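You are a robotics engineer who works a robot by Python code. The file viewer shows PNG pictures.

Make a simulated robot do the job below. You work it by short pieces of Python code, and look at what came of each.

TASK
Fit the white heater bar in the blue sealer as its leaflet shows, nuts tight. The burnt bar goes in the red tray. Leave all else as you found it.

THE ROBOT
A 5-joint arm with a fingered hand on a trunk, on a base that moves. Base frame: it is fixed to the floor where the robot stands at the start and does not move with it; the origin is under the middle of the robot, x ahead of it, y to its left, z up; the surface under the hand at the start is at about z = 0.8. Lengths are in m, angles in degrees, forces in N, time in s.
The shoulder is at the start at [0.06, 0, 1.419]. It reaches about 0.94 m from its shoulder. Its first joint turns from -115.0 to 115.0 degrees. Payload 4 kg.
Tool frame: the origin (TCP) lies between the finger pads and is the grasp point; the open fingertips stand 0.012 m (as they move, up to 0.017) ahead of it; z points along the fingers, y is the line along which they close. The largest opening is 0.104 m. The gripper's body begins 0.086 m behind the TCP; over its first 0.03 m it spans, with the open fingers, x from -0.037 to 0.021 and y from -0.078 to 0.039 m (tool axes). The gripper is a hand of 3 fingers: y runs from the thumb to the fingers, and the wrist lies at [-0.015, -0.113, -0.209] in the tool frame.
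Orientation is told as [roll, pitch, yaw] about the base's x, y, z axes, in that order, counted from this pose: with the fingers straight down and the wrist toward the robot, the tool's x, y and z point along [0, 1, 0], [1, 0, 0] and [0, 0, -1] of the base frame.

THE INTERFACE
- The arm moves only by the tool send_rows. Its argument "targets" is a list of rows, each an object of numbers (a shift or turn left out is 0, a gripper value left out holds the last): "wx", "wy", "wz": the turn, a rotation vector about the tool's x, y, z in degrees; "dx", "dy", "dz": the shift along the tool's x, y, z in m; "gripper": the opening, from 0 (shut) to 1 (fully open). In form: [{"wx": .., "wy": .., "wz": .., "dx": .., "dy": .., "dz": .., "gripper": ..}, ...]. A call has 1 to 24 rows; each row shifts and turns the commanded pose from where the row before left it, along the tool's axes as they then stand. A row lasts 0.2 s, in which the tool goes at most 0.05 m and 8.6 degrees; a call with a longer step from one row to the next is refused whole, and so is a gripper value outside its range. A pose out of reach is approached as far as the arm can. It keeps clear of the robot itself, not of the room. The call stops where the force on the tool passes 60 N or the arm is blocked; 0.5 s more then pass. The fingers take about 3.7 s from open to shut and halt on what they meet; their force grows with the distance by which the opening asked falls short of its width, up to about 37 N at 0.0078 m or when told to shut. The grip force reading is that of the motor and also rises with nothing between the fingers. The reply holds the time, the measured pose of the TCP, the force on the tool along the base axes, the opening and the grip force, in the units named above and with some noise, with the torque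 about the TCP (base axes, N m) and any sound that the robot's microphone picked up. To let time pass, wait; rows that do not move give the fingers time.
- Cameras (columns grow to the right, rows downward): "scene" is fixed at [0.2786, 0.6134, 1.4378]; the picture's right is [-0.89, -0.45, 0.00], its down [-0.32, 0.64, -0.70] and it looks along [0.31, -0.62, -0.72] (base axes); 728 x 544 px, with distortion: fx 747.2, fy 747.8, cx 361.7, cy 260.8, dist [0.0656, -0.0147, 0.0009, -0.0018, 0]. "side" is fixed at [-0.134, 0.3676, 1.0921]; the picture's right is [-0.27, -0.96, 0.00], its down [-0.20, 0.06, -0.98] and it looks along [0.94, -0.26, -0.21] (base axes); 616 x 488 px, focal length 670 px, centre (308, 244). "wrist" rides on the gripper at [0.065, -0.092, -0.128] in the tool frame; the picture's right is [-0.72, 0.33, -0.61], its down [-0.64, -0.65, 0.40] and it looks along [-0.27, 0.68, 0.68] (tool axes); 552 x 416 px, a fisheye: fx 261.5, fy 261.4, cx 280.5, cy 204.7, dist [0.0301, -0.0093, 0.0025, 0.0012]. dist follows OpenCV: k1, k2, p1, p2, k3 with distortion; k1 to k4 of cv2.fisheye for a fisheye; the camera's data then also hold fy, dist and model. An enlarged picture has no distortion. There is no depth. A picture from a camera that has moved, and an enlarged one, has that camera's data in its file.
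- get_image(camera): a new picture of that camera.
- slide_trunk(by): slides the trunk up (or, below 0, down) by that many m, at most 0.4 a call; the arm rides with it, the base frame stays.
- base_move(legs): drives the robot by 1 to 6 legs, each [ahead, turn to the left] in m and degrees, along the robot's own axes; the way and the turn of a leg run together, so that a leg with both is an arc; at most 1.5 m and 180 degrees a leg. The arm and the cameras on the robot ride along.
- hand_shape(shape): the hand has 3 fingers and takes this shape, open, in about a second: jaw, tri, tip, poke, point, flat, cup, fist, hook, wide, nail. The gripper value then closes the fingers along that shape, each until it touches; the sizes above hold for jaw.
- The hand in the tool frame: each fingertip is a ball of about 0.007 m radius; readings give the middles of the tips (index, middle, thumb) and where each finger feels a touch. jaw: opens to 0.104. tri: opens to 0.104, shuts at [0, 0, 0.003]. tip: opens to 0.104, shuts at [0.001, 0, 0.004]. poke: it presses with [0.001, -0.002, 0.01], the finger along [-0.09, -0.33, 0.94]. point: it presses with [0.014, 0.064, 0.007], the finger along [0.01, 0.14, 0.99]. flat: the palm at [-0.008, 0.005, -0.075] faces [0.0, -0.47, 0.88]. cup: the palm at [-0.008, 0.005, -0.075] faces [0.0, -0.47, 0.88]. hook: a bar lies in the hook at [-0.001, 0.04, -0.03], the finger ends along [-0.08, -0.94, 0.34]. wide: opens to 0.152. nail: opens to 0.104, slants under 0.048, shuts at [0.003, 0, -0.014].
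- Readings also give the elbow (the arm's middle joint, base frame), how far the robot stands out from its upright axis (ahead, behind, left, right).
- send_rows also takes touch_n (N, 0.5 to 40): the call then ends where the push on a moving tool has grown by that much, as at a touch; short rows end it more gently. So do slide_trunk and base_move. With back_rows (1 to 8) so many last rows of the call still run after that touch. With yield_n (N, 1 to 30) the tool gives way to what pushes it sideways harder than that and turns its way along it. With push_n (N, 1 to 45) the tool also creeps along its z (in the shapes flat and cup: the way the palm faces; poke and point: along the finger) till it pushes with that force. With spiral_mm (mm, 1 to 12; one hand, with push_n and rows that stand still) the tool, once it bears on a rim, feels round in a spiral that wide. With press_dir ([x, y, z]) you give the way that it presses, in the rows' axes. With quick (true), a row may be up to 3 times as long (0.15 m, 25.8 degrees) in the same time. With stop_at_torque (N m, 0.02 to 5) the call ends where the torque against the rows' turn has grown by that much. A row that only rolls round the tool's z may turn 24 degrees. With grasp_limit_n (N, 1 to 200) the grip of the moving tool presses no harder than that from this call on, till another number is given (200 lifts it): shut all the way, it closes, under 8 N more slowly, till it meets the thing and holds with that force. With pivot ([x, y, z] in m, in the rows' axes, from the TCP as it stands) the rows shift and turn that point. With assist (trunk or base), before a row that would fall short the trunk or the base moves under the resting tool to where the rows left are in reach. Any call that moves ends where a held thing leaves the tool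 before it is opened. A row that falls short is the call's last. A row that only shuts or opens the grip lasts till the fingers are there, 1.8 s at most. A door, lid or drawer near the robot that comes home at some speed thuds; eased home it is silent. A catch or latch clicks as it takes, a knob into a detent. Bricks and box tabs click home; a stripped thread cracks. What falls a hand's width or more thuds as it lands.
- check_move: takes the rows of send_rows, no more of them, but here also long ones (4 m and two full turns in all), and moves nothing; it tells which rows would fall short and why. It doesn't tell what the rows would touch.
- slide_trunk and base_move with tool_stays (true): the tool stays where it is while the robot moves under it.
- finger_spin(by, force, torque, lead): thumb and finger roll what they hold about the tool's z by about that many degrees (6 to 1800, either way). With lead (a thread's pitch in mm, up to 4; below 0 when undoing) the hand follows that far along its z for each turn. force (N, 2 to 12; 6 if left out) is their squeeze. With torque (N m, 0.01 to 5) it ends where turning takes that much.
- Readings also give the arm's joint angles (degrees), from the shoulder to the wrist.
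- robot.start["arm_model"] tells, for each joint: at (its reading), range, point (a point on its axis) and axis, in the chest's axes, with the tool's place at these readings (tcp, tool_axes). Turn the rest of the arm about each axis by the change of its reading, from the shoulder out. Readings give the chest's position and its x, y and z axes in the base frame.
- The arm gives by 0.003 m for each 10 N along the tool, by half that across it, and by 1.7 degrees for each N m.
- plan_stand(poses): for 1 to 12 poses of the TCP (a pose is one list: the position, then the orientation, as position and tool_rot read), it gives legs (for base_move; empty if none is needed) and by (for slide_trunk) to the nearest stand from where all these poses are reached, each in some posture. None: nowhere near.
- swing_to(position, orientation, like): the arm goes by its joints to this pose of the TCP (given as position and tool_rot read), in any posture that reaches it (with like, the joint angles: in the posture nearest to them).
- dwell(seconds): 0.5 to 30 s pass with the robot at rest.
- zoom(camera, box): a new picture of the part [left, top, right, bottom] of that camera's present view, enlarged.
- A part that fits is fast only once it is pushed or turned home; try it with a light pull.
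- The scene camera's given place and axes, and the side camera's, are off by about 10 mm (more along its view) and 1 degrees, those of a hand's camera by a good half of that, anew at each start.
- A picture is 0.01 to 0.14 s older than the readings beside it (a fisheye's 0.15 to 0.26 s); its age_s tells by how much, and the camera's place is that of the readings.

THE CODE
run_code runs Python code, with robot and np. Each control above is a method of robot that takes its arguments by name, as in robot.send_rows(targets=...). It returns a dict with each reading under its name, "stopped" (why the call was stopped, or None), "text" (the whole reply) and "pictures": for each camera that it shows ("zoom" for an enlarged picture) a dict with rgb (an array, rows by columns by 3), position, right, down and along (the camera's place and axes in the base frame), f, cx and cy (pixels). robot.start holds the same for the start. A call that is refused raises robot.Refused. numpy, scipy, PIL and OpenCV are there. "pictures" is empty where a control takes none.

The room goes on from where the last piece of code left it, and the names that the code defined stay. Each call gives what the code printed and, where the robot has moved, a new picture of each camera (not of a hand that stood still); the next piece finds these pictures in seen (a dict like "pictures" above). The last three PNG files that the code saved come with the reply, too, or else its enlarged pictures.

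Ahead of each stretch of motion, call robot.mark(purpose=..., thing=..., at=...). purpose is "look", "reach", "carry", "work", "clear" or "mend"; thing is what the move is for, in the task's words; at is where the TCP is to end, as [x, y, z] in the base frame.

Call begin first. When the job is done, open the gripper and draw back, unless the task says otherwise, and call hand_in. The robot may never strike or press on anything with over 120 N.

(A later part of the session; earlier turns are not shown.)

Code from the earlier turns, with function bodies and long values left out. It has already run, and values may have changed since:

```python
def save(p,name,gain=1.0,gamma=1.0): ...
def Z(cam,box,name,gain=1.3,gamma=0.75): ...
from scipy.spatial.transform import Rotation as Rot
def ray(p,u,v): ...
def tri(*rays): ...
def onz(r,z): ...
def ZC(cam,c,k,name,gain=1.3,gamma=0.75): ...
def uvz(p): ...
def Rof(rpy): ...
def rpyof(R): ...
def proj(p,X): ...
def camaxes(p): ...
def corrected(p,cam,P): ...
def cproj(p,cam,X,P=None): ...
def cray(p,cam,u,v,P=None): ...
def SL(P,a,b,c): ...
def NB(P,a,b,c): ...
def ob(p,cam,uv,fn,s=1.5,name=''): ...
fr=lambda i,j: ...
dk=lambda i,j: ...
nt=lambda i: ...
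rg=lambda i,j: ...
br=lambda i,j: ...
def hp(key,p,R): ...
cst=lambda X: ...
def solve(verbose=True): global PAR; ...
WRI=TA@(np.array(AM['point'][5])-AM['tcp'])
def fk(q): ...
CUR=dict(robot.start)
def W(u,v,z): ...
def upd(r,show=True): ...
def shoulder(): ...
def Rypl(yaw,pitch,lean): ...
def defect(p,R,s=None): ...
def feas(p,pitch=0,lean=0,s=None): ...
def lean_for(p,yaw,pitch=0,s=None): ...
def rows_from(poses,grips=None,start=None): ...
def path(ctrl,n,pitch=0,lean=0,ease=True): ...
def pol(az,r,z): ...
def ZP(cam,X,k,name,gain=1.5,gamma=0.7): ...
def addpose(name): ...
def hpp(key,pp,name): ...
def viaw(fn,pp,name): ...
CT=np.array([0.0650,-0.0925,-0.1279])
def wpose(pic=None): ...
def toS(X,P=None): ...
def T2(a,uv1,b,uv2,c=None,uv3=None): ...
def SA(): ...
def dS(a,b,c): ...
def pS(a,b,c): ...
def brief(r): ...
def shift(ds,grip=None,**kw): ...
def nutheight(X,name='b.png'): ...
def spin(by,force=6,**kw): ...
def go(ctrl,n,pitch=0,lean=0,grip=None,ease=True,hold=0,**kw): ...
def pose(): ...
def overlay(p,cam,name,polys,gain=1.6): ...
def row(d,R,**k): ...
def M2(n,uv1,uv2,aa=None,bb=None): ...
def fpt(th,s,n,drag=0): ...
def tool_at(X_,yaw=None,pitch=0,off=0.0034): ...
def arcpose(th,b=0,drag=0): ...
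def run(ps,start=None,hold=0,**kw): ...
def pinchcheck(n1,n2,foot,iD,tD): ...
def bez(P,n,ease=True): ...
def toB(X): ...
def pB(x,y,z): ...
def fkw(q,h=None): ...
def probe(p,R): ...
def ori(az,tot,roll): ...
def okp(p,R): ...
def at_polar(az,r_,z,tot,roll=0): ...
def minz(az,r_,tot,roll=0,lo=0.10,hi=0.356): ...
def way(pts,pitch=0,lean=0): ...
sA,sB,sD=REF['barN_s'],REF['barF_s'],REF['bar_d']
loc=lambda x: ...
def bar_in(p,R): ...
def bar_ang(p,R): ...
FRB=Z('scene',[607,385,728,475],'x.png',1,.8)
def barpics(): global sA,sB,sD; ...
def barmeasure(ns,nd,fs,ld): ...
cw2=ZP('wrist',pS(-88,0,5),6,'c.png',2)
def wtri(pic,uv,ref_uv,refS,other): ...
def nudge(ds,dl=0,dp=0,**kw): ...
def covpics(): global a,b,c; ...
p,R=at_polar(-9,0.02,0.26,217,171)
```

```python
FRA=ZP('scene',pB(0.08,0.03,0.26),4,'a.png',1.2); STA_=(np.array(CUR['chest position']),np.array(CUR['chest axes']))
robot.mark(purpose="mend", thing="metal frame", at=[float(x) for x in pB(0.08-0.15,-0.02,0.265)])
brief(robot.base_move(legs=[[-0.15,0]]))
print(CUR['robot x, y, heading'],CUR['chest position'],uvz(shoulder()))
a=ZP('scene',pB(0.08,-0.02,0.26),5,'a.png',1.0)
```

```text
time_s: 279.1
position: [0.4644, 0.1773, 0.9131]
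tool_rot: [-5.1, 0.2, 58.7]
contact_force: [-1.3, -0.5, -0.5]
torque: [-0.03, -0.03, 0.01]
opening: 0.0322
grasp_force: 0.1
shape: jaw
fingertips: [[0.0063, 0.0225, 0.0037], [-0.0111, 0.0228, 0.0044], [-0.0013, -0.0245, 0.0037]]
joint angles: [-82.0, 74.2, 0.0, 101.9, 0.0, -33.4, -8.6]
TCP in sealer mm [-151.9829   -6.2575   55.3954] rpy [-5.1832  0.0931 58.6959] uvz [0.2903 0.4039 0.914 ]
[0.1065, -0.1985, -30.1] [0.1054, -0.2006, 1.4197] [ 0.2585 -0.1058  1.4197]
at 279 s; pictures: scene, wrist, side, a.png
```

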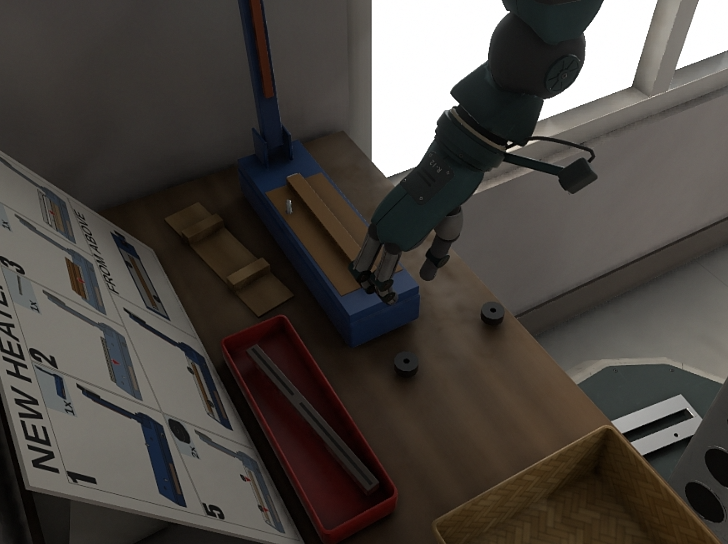

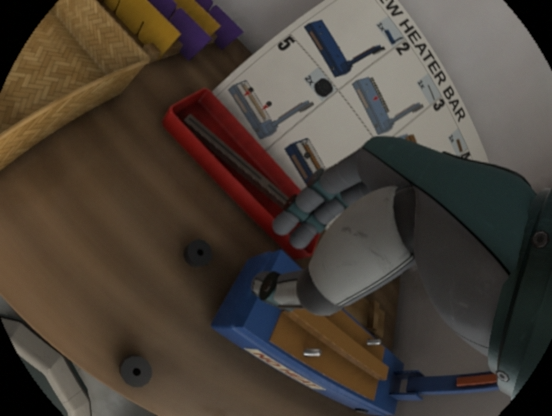

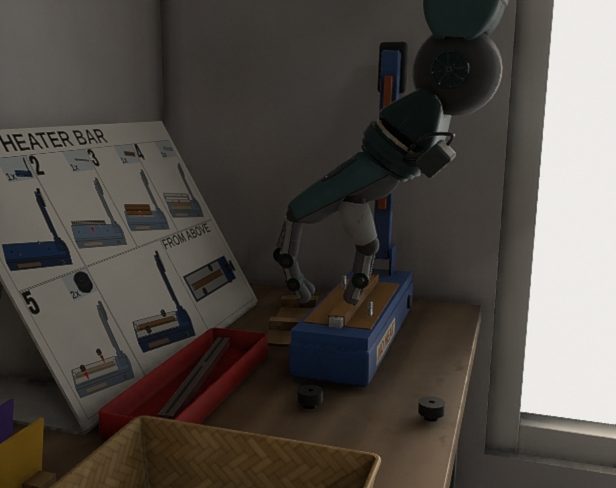

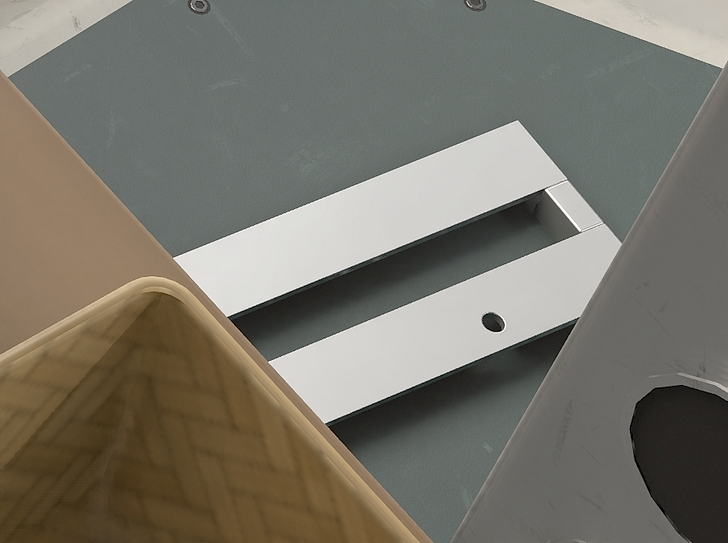

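```python
from scipy.optimize import least_squares
def wr(q):
    p,R=fk(q); w=p+R@WRI; return np.hypot(w[0]-0.06,w[1]),w[2]
def q_of(az,r_,z,tot,roll):
    f=lambda x:np.array(wr([0,x[0],0,x[1],0,tot-x[0]-x[1],roll]))-[r_,z]
    x=least_squares(f,[100,80],bounds=([-18,2],[160,150]),xtol=1e-12).x
    return np.array([-az,x[0],0,x[1],0,tot-x[0]-x[1],roll])
def par_now():
    q=CUR['joint angles']; r_,z=wr(q); return np.array([-q[0],r_,z,q[1]+q[3]+q[5],q[6]])
def elbow_of(q):
    az=np.radians(-q[0]); t=np.radians(q[1]+6.28); r_=0.3413*np.sin(t)
    return pB(0.06+r_*np.cos(az),r_*np.sin(az),CUR['chest position'][2]+0.3413*np.cos(t))
def parpath(ctrl,n,ease=True):
    P=[par_now()]+[np.array(c,float) for c in ctrl]; ts=np.linspace(0,1,81); Q=[np.tile(q,(81,1)) for q in P]
    while len(Q)>1: Q=[x*(1-ts[:,None])+y*ts[:,None] for x,y in zip(Q[:-1],Q[1:])]
    C=Q[0]; ps=[fkw(q_of(*c_)) for c_ in C]
    st=[max(np.linalg.norm(p2-p1)/0.05,np.degrees(Rot.from_matrix(R1.T@R2).magnitude())/8.6,np.abs(c2-c1)[[0,3,4]].max()/14) for (p1,R1),(p2,R2),c1,c2 in zip(ps[:-1],ps[1:],C[:-1],C[1:])]
    L=np.r_[0,np.cumsum(st)]; print('min rows',L[-1].round(1)); qs=[]
    v=np.ones(n); 
    if ease: v[:2]=[0.4,0.75]; v[-2:]=[0.75,0.4]
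    for s in np.cumsum(v)/v.sum():
        qs.append(q_of(*[np.interp(s*L[-1],L,C[:,k]) for k in range(5)]))
    return qs
print(par_now())
qs=parpath([(70,0.24,-0.27,165,-60),(30,0.17,-0.40,200,-125),(-2,0.135,-0.545,217,-169)],20)
for q in qs:
    p,R=fkw(q); print(q.round(0)[[0,1,3,5,6]],'tcp',uvz(p).round(3),'B',toB(p).round(3)[:2],'cam',uvz(p+R@CT).round(2),'elb',uvz(elbow_of(q)).round(2))
rows=rows_from([fkw(q) for q in qs],start=fkw(CUR['joint angles']))
print(robot.check_move(targets=rows)['text'])
for z in (0.255,0.262,0.27):
    print(z,[toB(onz(cray(a,'scene',*uv),z)).round(4)[:2] for uv in ((518,121),(173,258),(493,322),(567,180),(604,223))])
```

```text
[ 82.       0.3979  -0.2947 142.7     -8.6   ]
min rows 14.3
[-81.  74. 104. -34. -11.] tcp [0.297 0.39  0.914] B [0.127 0.492] cam [0.22 0.3  1.04] elb [0.29 0.23 1.48]
[-80.  73. 107. -34. -17.] tcp [0.31  0.364 0.911] B [0.138 0.466] cam [0.24 0.27 1.03] elb [0.3  0.23 1.48]
[-78.  73. 110. -33. -24.] tcp [0.327 0.329 0.905] B [0.153 0.43 ] cam [0.25 0.24 1.03] elb [0.31 0.23 1.48]
[-75.  73. 113. -33. -31.] tcp [0.344 0.295 0.9  ] B [0.168 0.394] cam [0.27 0.21 1.03] elb [0.33 0.22 1.48]
[-73.  74. 115. -33. -39.] tcp [0.36  0.26  0.893] B [0.182 0.358] cam [0.29 0.18 1.02] elb [0.34 0.22 1.48]
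[-70.  75. 117. -32. -46.] tcp [0.375 0.224 0.886] B [0.195 0.322] cam [0.3  0.15 1.02] elb [0.36 0.22 1.47]
[-66.  76. 118. -31. -54.] tcp [0.388 0.188 0.878] B [0.206 0.286] cam [0.32 0.11 1.01] elb [0.38 0.21 1.47]
[-63.  78. 119. -30. -62.] tcp [0.399 0.152 0.869] B [0.215 0.248] cam [0.33 0.08 1.01] elb [0.4  0.21 1.45]
[-59.  80. 120. -29. -70.] tcp [0.407 0.115 0.859] B [0.22  0.211] cam [0.35 0.05 1.01] elb [0.42 0.2  1.44]
[-54.  83. 120. -27. -79.] tcp [0.412 0.078 0.847] B [0.223 0.174] cam [0.36 0.02 1.  ] elb [0.44 0.18 1.43]
[-50.  86. 119. -25. -88.] tcp [0.412 0.041 0.834] B [0.222 0.137] cam [ 0.37 -0.01  0.99] elb [0.46 0.17 1.41]
[-44.  89. 118. -22. -97.] tcp [0.409 0.005 0.82 ] B [0.216 0.101] cam [ 0.38 -0.04  0.98] elb [0.49 0.15 1.39]
[ -39.   93.  116.  -19. -107.] tcp [ 0.4   -0.03   0.803] B [0.205 0.067] cam [ 0.38 -0.07  0.97] elb [0.51 0.12 1.36]
[ -32.   97.  113.  -16. -118.] tcp [ 0.386 -0.061  0.785] B [0.19  0.037] cam [ 0.39 -0.09  0.95] elb [0.53 0.09 1.34]
[ -26.  102.  109.  -12. -128.] tcp [ 0.368 -0.087  0.764] B [0.17  0.012] cam [ 0.39 -0.12  0.93] elb [0.54 0.05 1.31]
[ -19.  107.  105.   -7. -138.] tcp [ 0.347 -0.106  0.743] B [ 0.148 -0.006] cam [ 0.39 -0.14  0.91] elb [0.55 0.02 1.29]
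[ -13.  111.   99.   -2. -148.] tcp [ 0.325 -0.12   0.72 ] B [ 0.125 -0.018] cam [ 0.38 -0.16  0.88] elb [ 0.55 -0.02  1.26]
[  -6.  116.   93.    3. -158.] tcp [ 0.302 -0.126  0.696] B [ 0.102 -0.023] cam [ 0.37 -0.17  0.84] elb [ 0.54 -0.06  1.24]
[  -1.  120.   88.    7. -165.] tcp [ 0.286 -0.128  0.678] B [ 0.085 -0.024] cam [ 0.37 -0.18  0.82] elb [ 0.53 -0.09  1.22]
[   2.  122.   85.    9. -169.] tcp [ 0.277 -0.127  0.668] B [ 0.077 -0.023] cam [ 0.36 -0.19  0.8 ] elb [ 0.53 -0.1   1.21]
would fall short: row 19, 20 (row 19: the arm would meet the robot's body; short by 0.014 m and 3.0 degrees; the last pose is in reach with the trunk moved by -0.05 m; with assist the robot looks for a place from which the rows are in reach)
fingertips at the last pose, as now bent (base frame): [[0.14, -0.25, 0.663], [0.15, -0.237, 0.661], [0.179, -0.276, 0.664]]
0.255 [array([ 0.0965, -0.1213]), array([0.1236, 0.0304]), array([ 0.0424, -0.0466]), array([ 0.0689, -0.1162]), array([ 0.049 , -0.1129])]
0.262 [array([ 0.0944, -0.1159]), array([0.1213, 0.0349]), array([ 0.0406, -0.0416]), array([ 0.0669, -0.1108]), array([ 0.0471, -0.1075])]
0.27 [array([ 0.0919, -0.1097]), array([0.1186, 0.0401]), array([ 0.0385, -0.0359]), array([ 0.0647, -0.1046]), array([ 0.045 , -0.1014])]
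at 279 s; pictures: scene, wrist, side
```

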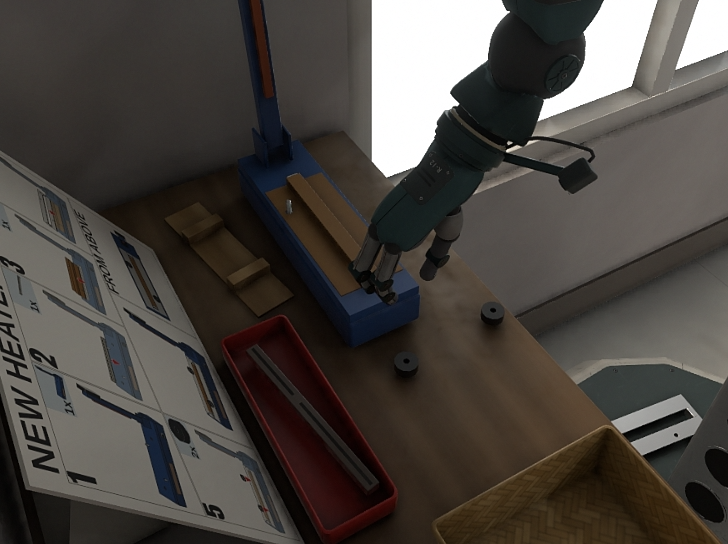

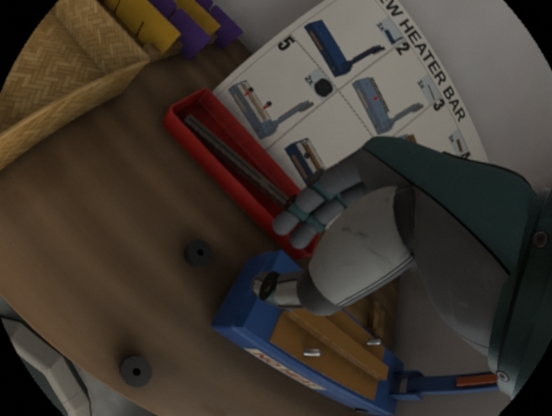

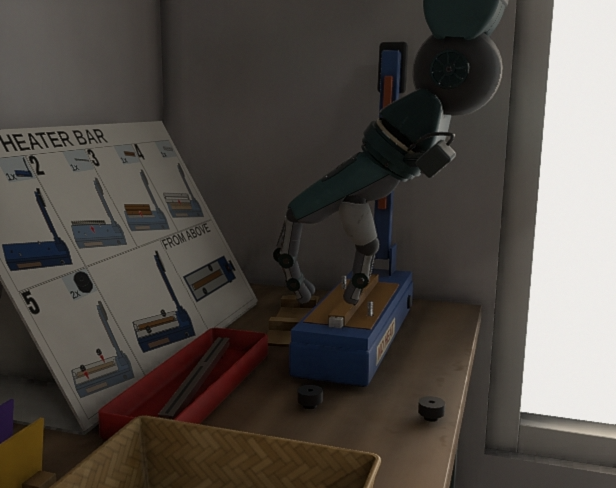

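```python
def chk(qs):
    rows=rows_from([fkw(q) for q in qs],start=fkw(CUR['joint angles']))
    return robot.check_move(targets=rows)['text'].split('\n')[0]
for zz in (-0.545,-0.62):
    base_q=qs[1:16:2]
    tail=[q_of(-2,r_,zz,217,-169) for r_ in np.arange(0.19,0.11,-0.005)]
    print(zz,chk(base_q+tail))
for r_ in (0.15,0.14,0.13,0.12,0.11,0.10,0.09,0.08):
    print(r_,chk(base_q+[q_of(-2,0.19,-0.6,217,-169),q_of(-2,r_,-0.6,217,-169)]))
```

```text
-0.545 would fall short: row 8, 9, 10, 11, 12, 13, 14, 15, 16, 17, 18, 19, 20, 21, 22, 23, 24 (row 8: the arm can't take that pose from this posture; short by 0.061 m and 12.0 degrees; the last pose is in reach with the trunk moved by -0.05 m; with assist the robot looks for a place from which the rows are in reach)
-0.62 would fall short: row 8, 9, 10, 11, 12, 13, 14, 15, 16, 17, 18, 19, 20, 21, 22, 23, 24 (row 8: the arm can't take that pose from this posture; short by 0.061 m and 12.0 degrees; the last pose is in reach with the trunk moved by -0.15 m; with assist the robot looks for a place from which the rows are in reach)
0.15 would fall short: row 8, 9, 10 (row 8: the arm can't take that pose from this posture; short by 0.061 m and 12.0 degrees; the last pose is in reach with the trunk moved by -0.1 m; with assist the robot looks for a place from which the rows are in reach)
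0.14 would fall short: row 8, 9, 10 (row 8: the arm can't take that pose from this posture; short by 0.061 m and 12.0 degrees; the last pose is in reach with the trunk moved by -0.1 m; with assist the robot looks for a place from which the rows are in reach)
0.13 would fall short: row 8, 9, 10 (row 8: the arm can't take that pose from this posture; short by 0.061 m and 12.0 degrees; the last pose is in reach with the trunk moved by -0.1 m; with assist the robot looks for a place from which the rows are in reach)
0.12 would fall short: row 8, 9, 10 (row 8: the arm can't take that pose from this posture; short by 0.061 m and 12.0 degrees; the last pose is in reach with the trunk moved by -0.1 m; with assist the robot looks for a place from which the rows are in reach)
0.11 would fall short: row 8, 9, 10 (row 8: the arm can't take that pose from this posture; short by 0.061 m and 12.0 degrees; the last pose is in reach with the trunk moved by -0.1 m; with assist the robot looks for a place from which the rows are in reach)
0.1 would fall short: row 8, 9, 10 (row 8: the arm can't take that pose from this posture; short by 0.061 m and 12.0 degrees; the last pose is in reach with the trunk moved by -0.15 m; with assist the robot looks for a place from which the rows are in reach)
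0.09 would fall short: row 8, 9, 10 (row 8: the arm can't take that pose from this posture; short by 0.061 m and 12.0 degrees; the last pose is in reach with the trunk moved by -0.15 m; with assist the robot looks for a place from which the rows are in reach)
0.08 would fall short: row 8, 9, 10 (row 8: the arm can't take that pose from this posture; short by 0.061 m and 12.0 degrees; the last pose is in reach with the trunk moved by -0.15 m; with assist the robot looks for a place from which the rows are in reach)
at 279 s; pictures: scene, wrist, side
```

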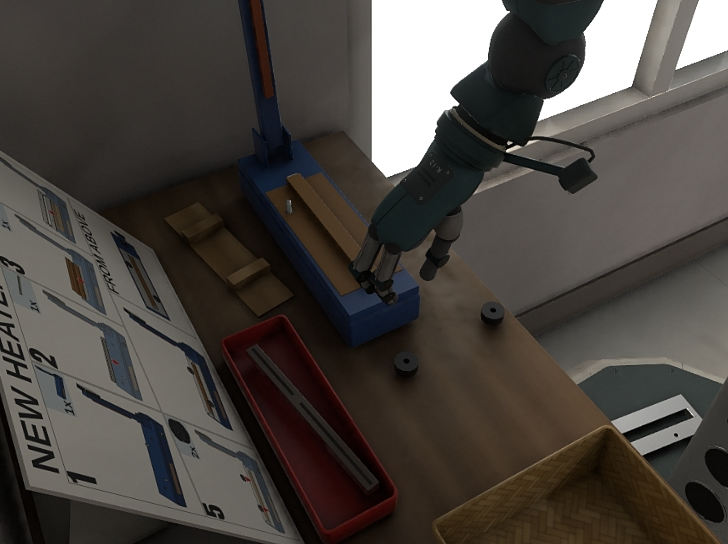

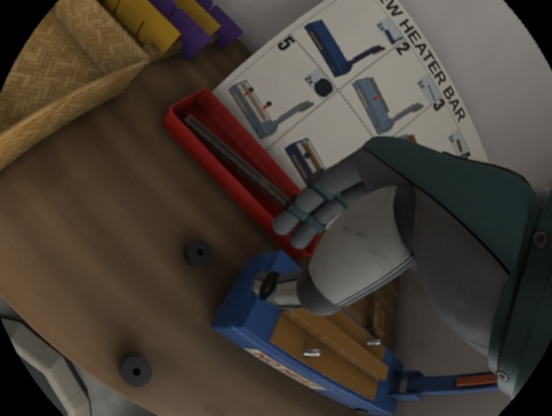

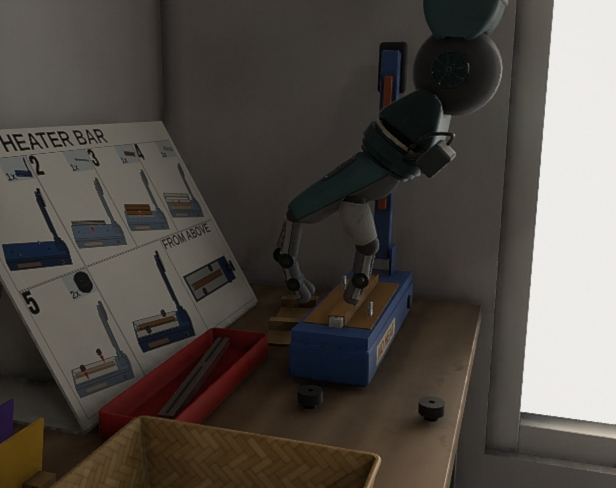

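```python
def lin(p0,p1,n): return [q_of(*(np.array(p0,float)+(np.array(p1,float)-np.array(p0,float))*(i+1)/n)) for i in range(n)]
p0=par_now()
for end in ((-2,0.22,-0.545,217,-169),(-2,0.18,-0.545,217,-169),(-2,0.16,-0.545,217,-169),(-2,0.22,-0.545,217,-160),(-2,0.18,-0.545,217,-160),(-2,0.135,-0.545,217,-160),(-2,0.135,-0.58,217,-169)):
    qq=parpath([(70,0.24,-0.27,165,-60),(30,0.22,-0.40,200,-125),end],20)
    print(end,chk(qq)[:200])
qq=parpath([(70,0.24,-0.27,165,-60),(30,0.22,-0.40,200,-125),(-2,0.22,-0.545,217,-165)],13,ease=False)
print(chk(qq+lin((-2,0.22,-0.545,217,-165),(-2,0.11,-0.545,217,-165),11)))
```

```text
min rows 13.9
(-2, 0.22, -0.545, 217, -169) every row is in reach
min rows 14.0
(-2, 0.18, -0.545, 217, -169) would fall short: row 20 (row 20: the arm would meet the robot's body; short by 0.01 m and 2.0 degrees; the last pose is in reach with the trunk moved by -0.05 m; with assist the robot looks for a pla
min rows 14.0
(-2, 0.16, -0.545, 217, -169) would fall short: row 19, 20 (row 19: the arm would meet the robot's body; short by 0.003 m and 1.0 degrees; the last pose is in reach with the trunk moved by -0.05 m; with assist the robot looks for 
min rows 13.4
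(-2, 0.22, -0.545, 217, -160) every row is in reach
min rows 13.6
(-2, 0.18, -0.545, 217, -160) would fall short: row 20 (row 20: the arm would meet the robot's body; short by 0.011 m and 2.0 degrees; the last pose is in reach with the trunk moved by -0.05 m; with assist the robot looks for a pl
min rows 14.1
(-2, 0.135, -0.545, 217, -160) would fall short: row 19, 20 (row 19: the arm would meet the robot's body; short by 0.013 m and 2.0 degrees; the last pose is in reach with the trunk moved by -0.05 m; with assist the robot looks for 
min rows 14.4
(-2, 0.135, -0.58, 217, -169) would fall short: row 18, 19, 20 (row 18: the arm would meet the robot's body; short by 0.019 m and 3.0 degrees; the last pose is in reach with the trunk moved by -0.1 m; with assist the robot looks f
min rows 13.7
would fall short: row 14, 15, 16, 17, 18, 19, 20, 21, 22, 23, 24 (row 14: the arm would meet the robot's body; short by 0.01 m and 0.0 degrees; the last pose is in reach with the trunk moved by -0.05 m; with assist the robot looks for a place from which the rows are in reach)
at 279 s; pictures: scene, wrist, side
```

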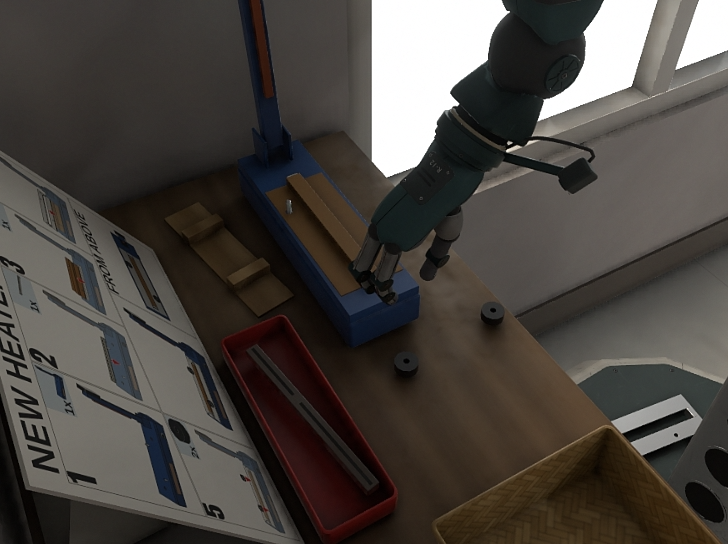

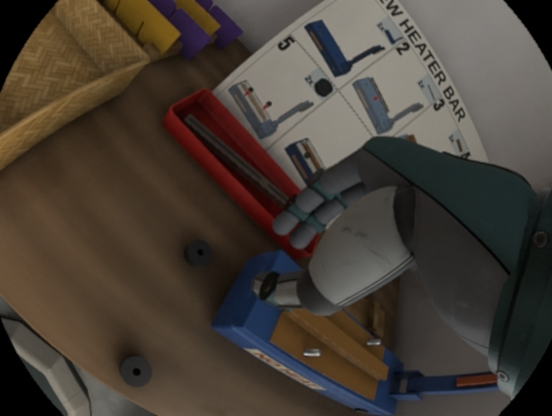

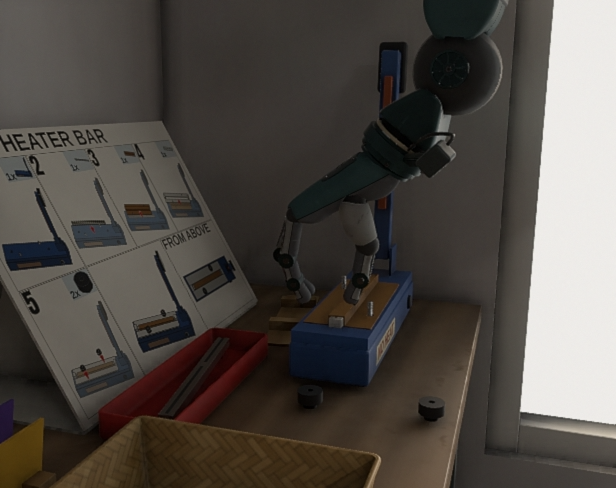

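```python
a=Z('scene',[320,0,728,305],'a.png',1.0,0.8); b=Z('side',[400,270,616,488],'b.png',1.3,0.7)
```

```text
at 279 s; pictures: a.png, b.png
```

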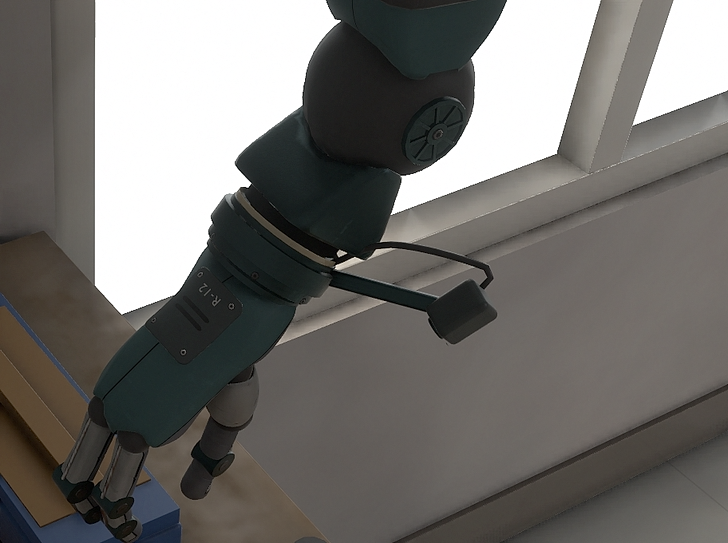

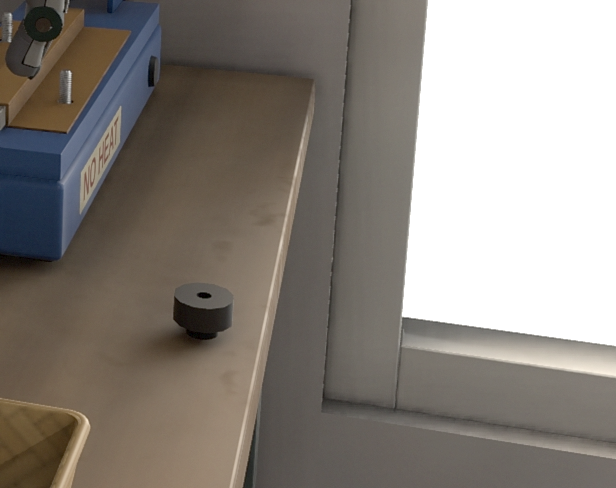

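```python
qs=parpath([(70,0.24,-0.27,165,-60),(30,0.17,-0.40,200,-125),(-2,0.135,-0.46,217,-168)],19)
for q in qs[2::2]:
    p,R=fkw(q); print(q.round(0)[[0,1,3,5,6]],'tcp',uvz(p).round(3),'B',toB(p).round(3)[:2],'elb',uvz(elbow_of(q)).round(3))
t=chk(qs); print(t)
def runq(qs,grips=None,**kw):
    rows=rows_from([fkw(q) for q in qs],grips,start=fkw(CUR['joint angles']))
    t=robot.check_move(targets=rows)['text']
    if 'every row is in reach' not in t: print(t); raise Exception('no reach')
    r=brief(robot.send_rows(targets=rows,**kw)); print('B',toB(pose()[0]),'par',par_now(),'h',CUR['chest position'][2]); return r
if 'every row' in t:
    r=runq(qs)
```

```text
min rows 14.1
[-78.  73. 110. -33. -25.] tcp [0.329 0.326 0.905] B [0.155 0.426] elb [0.313 0.226 1.484]
[-72.  74. 116. -32. -40.] tcp [0.363 0.253 0.892] B [0.185 0.351] elb [0.344 0.22  1.479]
[-65.  76. 119. -31. -56.] tcp [0.392 0.178 0.877] B [0.209 0.275] elb [0.382 0.21  1.465]
[-57.  80. 121. -28. -73.] tcp [0.409 0.1   0.859] B [0.222 0.196] elb [0.428 0.191 1.44 ]
[-47.  86. 120. -24. -93.] tcp [0.411 0.021 0.838] B [0.219 0.117] elb [0.478 0.157 1.407]
[ -34.   93.  118.  -18. -114.] tcp [ 0.391 -0.052  0.812] B [0.195 0.046] elb [0.526 0.101 1.366]
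[ -21.  100.  114.  -10. -136.] tcp [ 0.351 -0.103  0.786] B [ 0.153 -0.003] elb [0.559 0.028 1.325]
[  -6.  106.  108.   -2. -157.] tcp [ 0.303 -0.126  0.763] B [ 0.103 -0.024] elb [ 0.57  -0.052  1.289]
[   2.  109.  106.    2. -168.] tcp [ 0.277 -0.128  0.753] B [ 0.077 -0.023] elb [ 0.567 -0.098  1.272]
every row is in reach
time_s: 282.7
position: [0.237, -0.2791, 0.783]
tool_rot: [16.9, 19.4, 134.6]
contact_force: [0.6, -0.7, 0.0]
torque: [-0.02, -0.03, -0.03]
opening: 0.0322
grasp_force: 0.1
shape: jaw
fingertips: [[0.0063, 0.0225, 0.0037], [-0.0111, 0.0228, 0.0044], [-0.0013, -0.0245, 0.0037]]
joint angles: [-21.2, 100.0, 0.0, 113.2, 0.0, -10.3, -135.4]
out of reach, approached as far as the arm can: row 16 (row 16: the arm can't take that pose from this posture; short by 0.031 m and 7.0 degrees)
TCP in sealer mm [ -91.891  -512.5839  -75.5893] rpy [ 16.8793  19.4091 134.5564] uvz [ 0.3513 -0.1024  0.783 ]
B [ 0.1533 -0.003   0.783 ] par [  21.2       0.1647   -0.4129  202.9    -135.4   ] h 1.4183
at 283 s; pictures: scene, wrist, side
```

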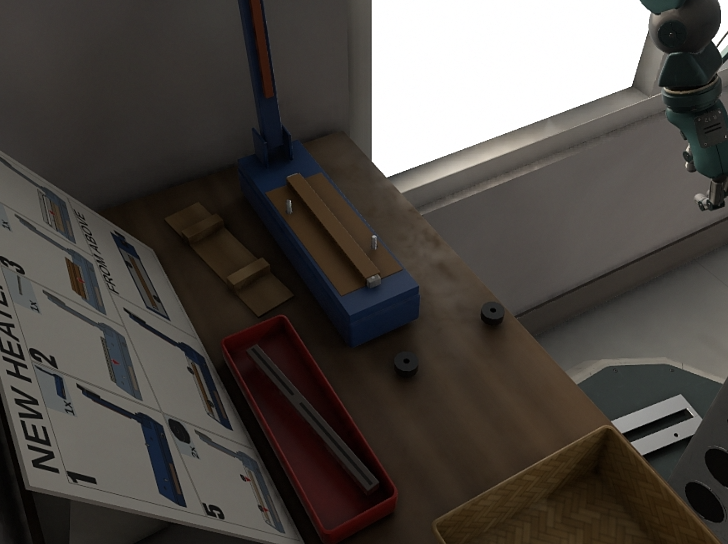

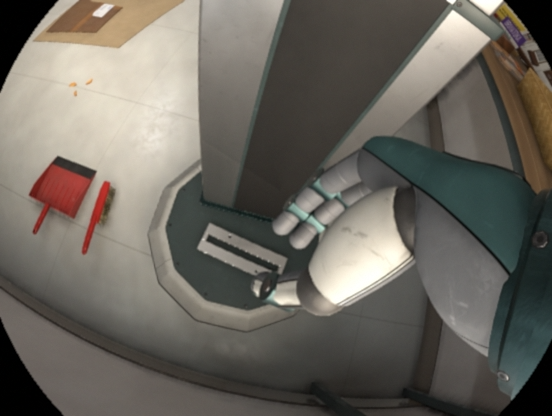

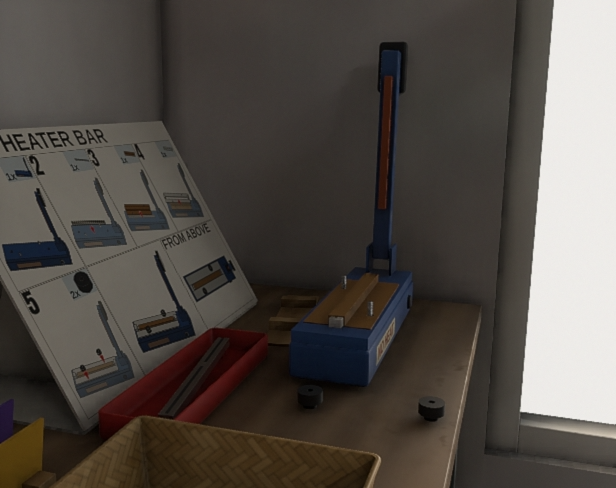

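```python
c_hi=ZP('wrist',pB(0.08,0.0,0.26),4,'b.png',1.3)
r=brief(robot.slide_trunk(by=-0.39)); print('B',toB(pose()[0]),'par',par_now(),'h',CUR['chest position'])
c=ZP('wrist',pB(0.07,-0.03,0.26),2,'c.png',1.3)
a=ZP('scene',pB(0.08,-0.02,0.26),5,'a.png',1.0)
```

```text
time_s: 287.9
position: [0.2362, -0.279, 0.3945]
tool_rot: [16.9, 19.5, 134.4]
contact_force: [-0.9, 0.5, -0.2]
torque: [0.0, -0.02, 0.01]
opening: 0.0322
grasp_force: 0.1
shape: jaw
fingertips: [[0.0063, 0.0225, 0.0037], [-0.0111, 0.0228, 0.0044], [-0.0013, -0.0245, 0.0037]]
joint angles: [-21.2, 100.2, 0.0, 112.9, 0.0, -10.2, -135.3]
TCP in sealer mm [ -92.1664 -512.5926 -464.5545] rpy [ 16.8652  19.4639 134.4637] uvz [ 0.351  -0.1024  0.394 ]
B [ 0.1527 -0.0026  0.3941] par [  21.2       0.165    -0.4143  202.9    -135.3   ] h [0.1055, -0.2002, 1.0314]
at 288 s; pictures: scene, wrist, side, b.png, c.png, a.png
```

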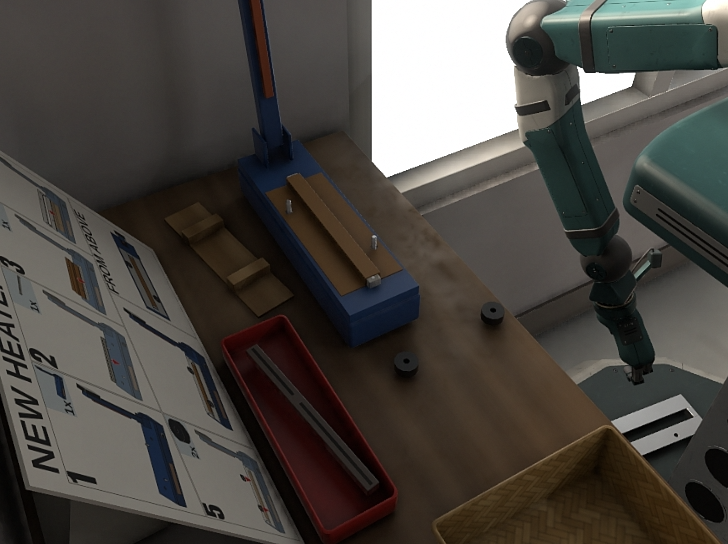

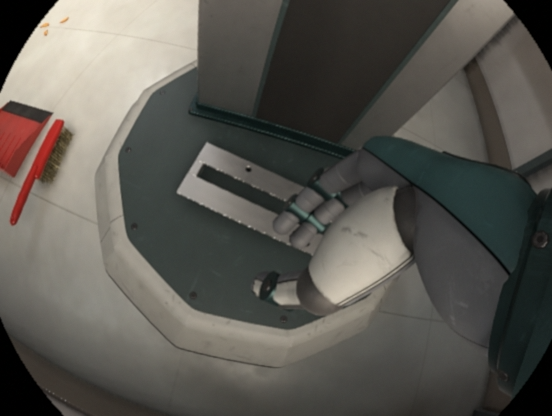

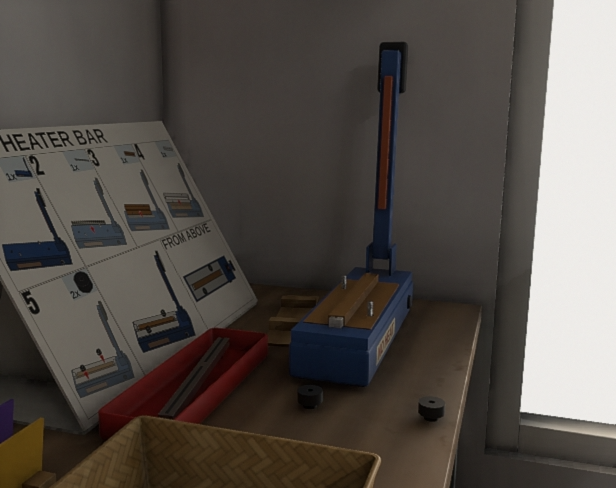

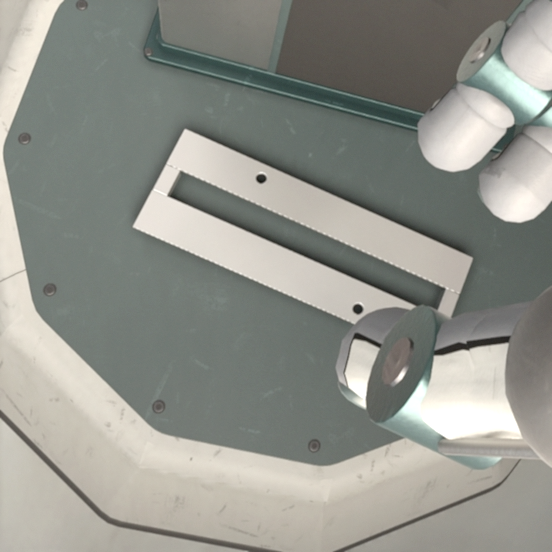

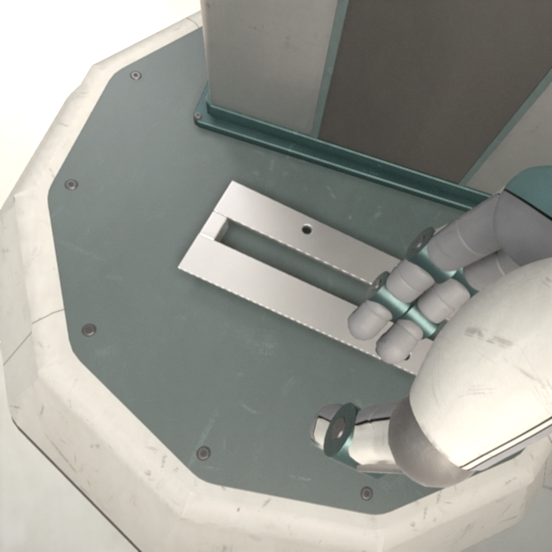

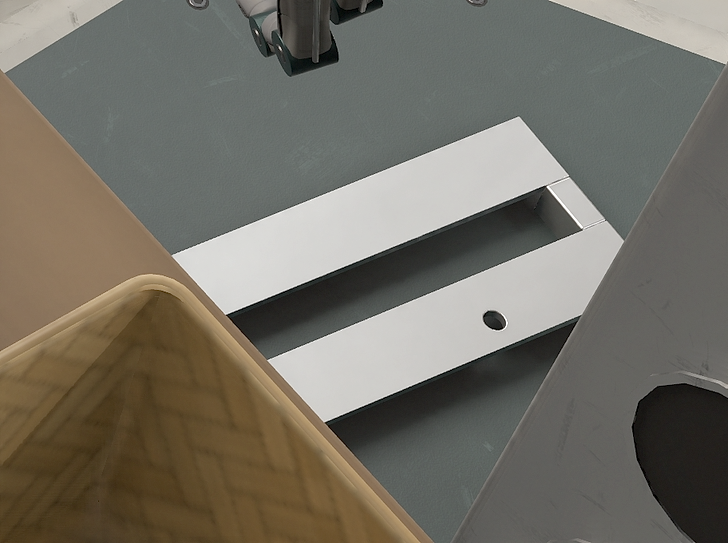

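```python
def T3(n,*rs):
    X_,e=tri(*rs); print(n,toB(X_).round(4),e); return X_
Hh=T3('hole',cray(a,'scene',494,320),cray(c,'wrist',306,229),cray(c_hi,'wrist',261,178))
Hh=T3('hole',cray(a,'scene',494,320),cray(c,'wrist',306,229))
K1=T3('front far',cray(a,'scene',519,117),cray(c,'wrist',178,267))
T3('screw',cray(a,'scene',198,1),cray(c,'wrist',204,453)); T3('screw2',cray(a,'scene',476,-1),cray(c,'wrist',89,330))
for z in (0.258,0.262,0.266):
    P=[onz(cray(c,'wrist',*uv),z) for uv in ((178,267),(232,181),(306,229),(407,356))]
    Q=[onz(cray(c_hi,'wrist',*uv),z) for uv in ((133,227),(185,129),(261,178),(358,309),(473,258))]
    print(z,[toB(x).round(4)[:2] for x in P],np.linalg.norm(P[0]-P[1]).round(4),np.linalg.norm(P[2]-P[3]).round(4))
    print('   ',[toB(x).round(4)[:2] for x in Q],np.linalg.norm(Q[1]-Q[4]).round(4),np.linalg.norm(Q[2]-Q[3]).round(4))
print('column foot',[toB(onz(cray(c,'wrist',*uv),0.247)).round(3) for uv in ((200,127),(440,209))])
p0=par_now()
for n in (6,12,24):
    print(n,chk(lin(p0,(-2,0.135,-0.42,217,-168),n))[:220])
```

```text
hole [ 0.0363 -0.0355  0.2731] [2.1, 1.3, 2.1]
hole [ 0.0374 -0.0358  0.2725] [1.3, 1.3]
front far [ 0.0906 -0.1073  0.2747] [0.8, 0.8]
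screw [ 0.1956 -0.0579  0.26  ] [2.1, 2.1]
screw2 [ 0.14   -0.1454  0.2616] [0.7, 0.7]
0.258 [array([ 0.0843, -0.1122]), array([ 0.0077, -0.0989]), array([ 0.0287, -0.0367]), array([0.104 , 0.0568])] 0.0777 0.1201
    [array([ 0.0856, -0.1102]), array([ 0.0096, -0.0969]), array([ 0.0307, -0.0353]), array([0.1048, 0.0548]), array([0.0501, 0.1304])] 0.2308 0.1166
0.262 [array([ 0.0856, -0.1112]), array([ 0.0101, -0.098 ]), array([ 0.0308, -0.0367]), array([0.1051, 0.0556])] 0.0766 0.1185
    [array([ 0.0862, -0.1098]), array([ 0.0107, -0.0965]), array([ 0.0317, -0.0353]), array([0.1053, 0.0543]), array([0.0509, 0.1294])] 0.2295 0.1159
0.266 [array([ 0.087 , -0.1101]), array([ 0.0125, -0.0972]), array([ 0.0329, -0.0367]), array([0.1062, 0.0543])] 0.0756 0.1169
    [array([ 0.0868, -0.1094]), array([ 0.0117, -0.0962]), array([ 0.0326, -0.0353]), array([0.1057, 0.0537]), array([0.0517, 0.1284])] 0.2281 0.1153
column foot [array([-0.038, -0.139,  0.247]), array([-0.033,  0.069,  0.247])]
6 every row is in reach
12 every row is in reach
24 every row is in reach
at 288 s; pictures: scene, wrist, side
```

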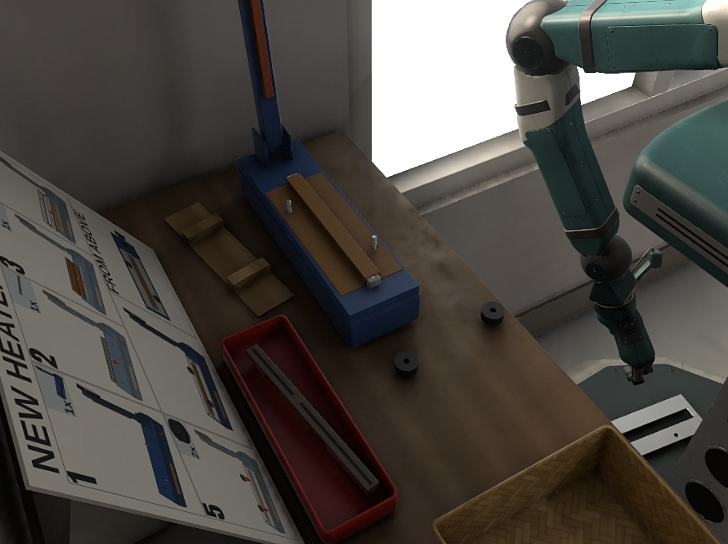

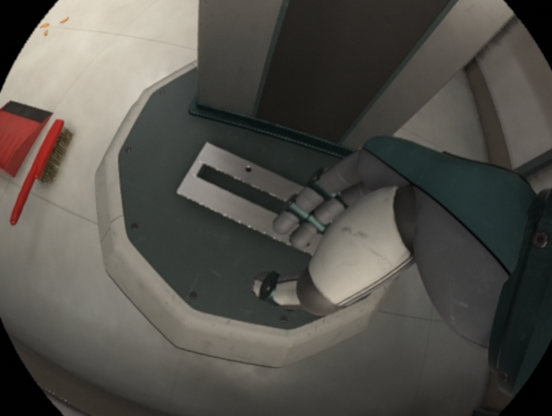

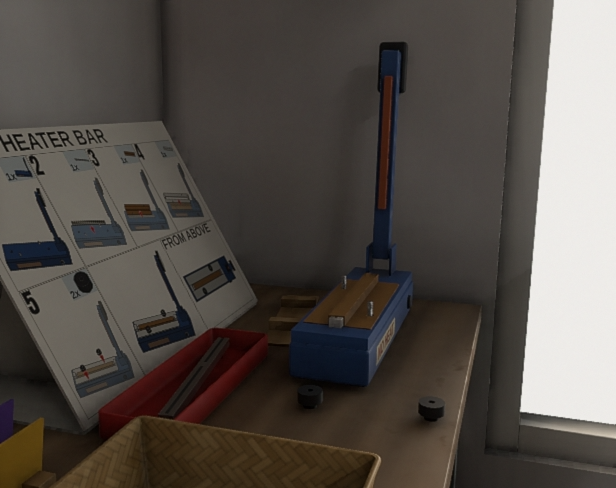

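```python
robot.mark(purpose="mend", thing="metal frame", at=[float(x) for x in pB(0.066,-0.022,0.273)])
qs=lin(par_now(),(-2.2,0.124,-0.44,217,-169.5),9)
runq(qs,grips=[1.0]*9)
if par_now()[4]<-165:
    r=brief(robot.slide_trunk(by=float(0.303-pose()[0][2]))); print('B',toB(pose()[0]),'par',par_now(),'h',CUR['chest position'])
def basepics():
    global a,c
    c=ZP('wrist',pB(0.066,-0.025,0.272),2.2,'c.png',1.3)
    a=ZP('scene',pB(0.068,-0.022,0.28),6,'a.png',1.1)
basepics()
```

```text
time_s: 290.4
position: [0.15, -0.2529, 0.3832]
tool_rot: [6.4, 0.3, 139.0]
contact_force: [0.1, -0.6, -0.3]
torque: [0.03, 0.01, -0.01]
opening: 0.0969
grasp_force: 0.1
shape: jaw
fingertips: [[0.0059, 0.0543, 0.0029], [-0.0113, 0.0593, 0.0036], [0.0002, -0.0601, 0.0005]]
joint angles: [2.4, 106.6, 0.0, 111.6, 0.0, -0.9, -169.4]
TCP in sealer mm [-177.7503 -537.9716 -474.4192] rpy [  6.3675   0.1922 139.0199] uvz [ 0.2655 -0.1279  0.3842]
B [ 0.0659 -0.022   0.3842] par [  -2.4       0.1246   -0.4345  217.3    -169.4   ] h 1.0254
time_s: 292.6
position: [0.1517, -0.2536, 0.3026]
tool_rot: [6.4, 0.3, 139.0]
contact_force: [-1.0, 1.0, -0.4]
torque: [0.01, 0.03, 0.03]
opening: 0.0969
grasp_force: 0.0
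shape: jaw
fingertips: [[0.005, 0.0546, 0.004], [-0.0113, 0.0593, 0.0036], [0.0002, -0.0601, 0.0005]]
joint angles: [2.3, 107.0, 0.0, 111.0, 0.0, -0.7, -169.4]
TCP in sealer mm [-177.0786 -537.6827 -555.6316] rpy [  6.378    0.2104 139.0753] uvz [ 0.2662 -0.1276  0.303 ]
B [ 0.0669 -0.0217  0.3029] par [  -2.3       0.1247   -0.4374  217.3    -169.4   ] h [0.1046, -0.2009, 0.9472]
at 294 s; pictures: scene, wrist, side, c.png, a.png
```

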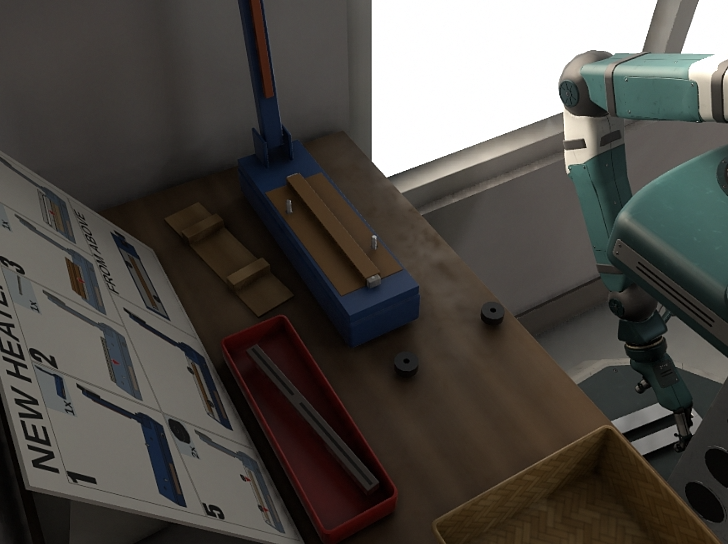

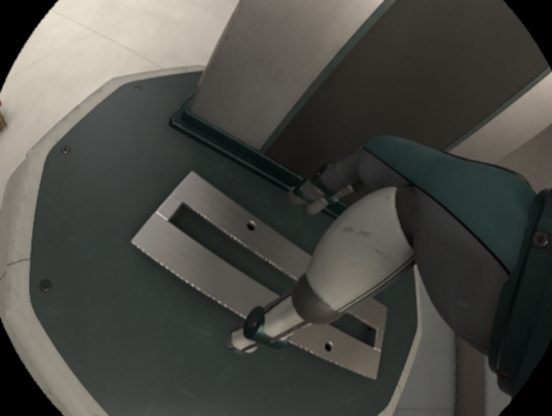

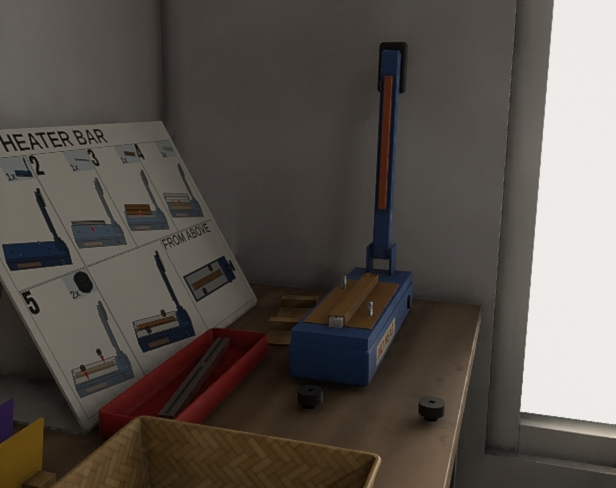

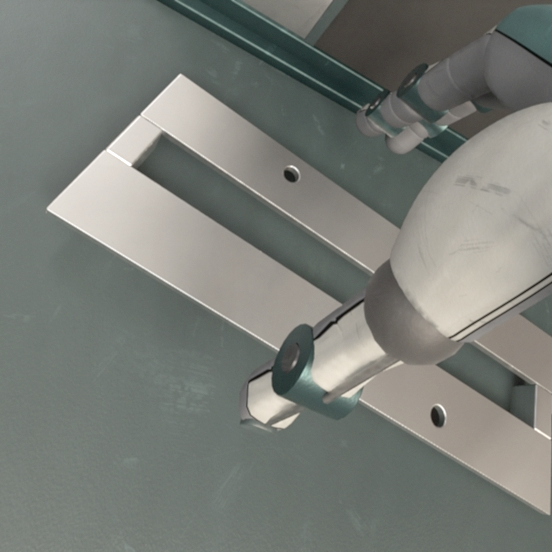

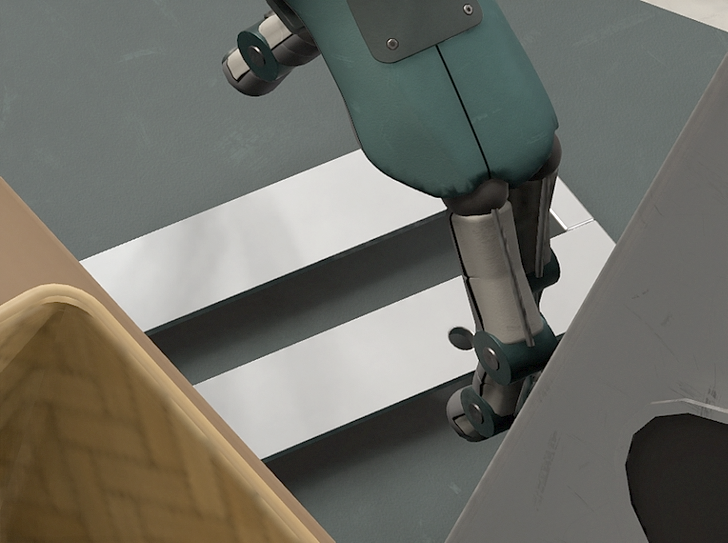

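```python
d=ZC('wrist',(355,345),4,'d.png',1.4)
p,R=pose()
rows=[row([0,0,-0.0015],R) for _ in range(23)]
print(robot.check_move(targets=[row([0,0,-0.012],R)]+rows)['text'][:300])
print('z0',p[2])
```

```text
every row is in reach
fingertips at the last pose, as now bent (base frame): [[0.105, -0.221, 0.252], [0.114, -0.206, 0.25], [0.197, -0.292, 0.255]]
z0 0.3028505837557137
at 297 s; pictures: scene, wrist, side, d.png
```

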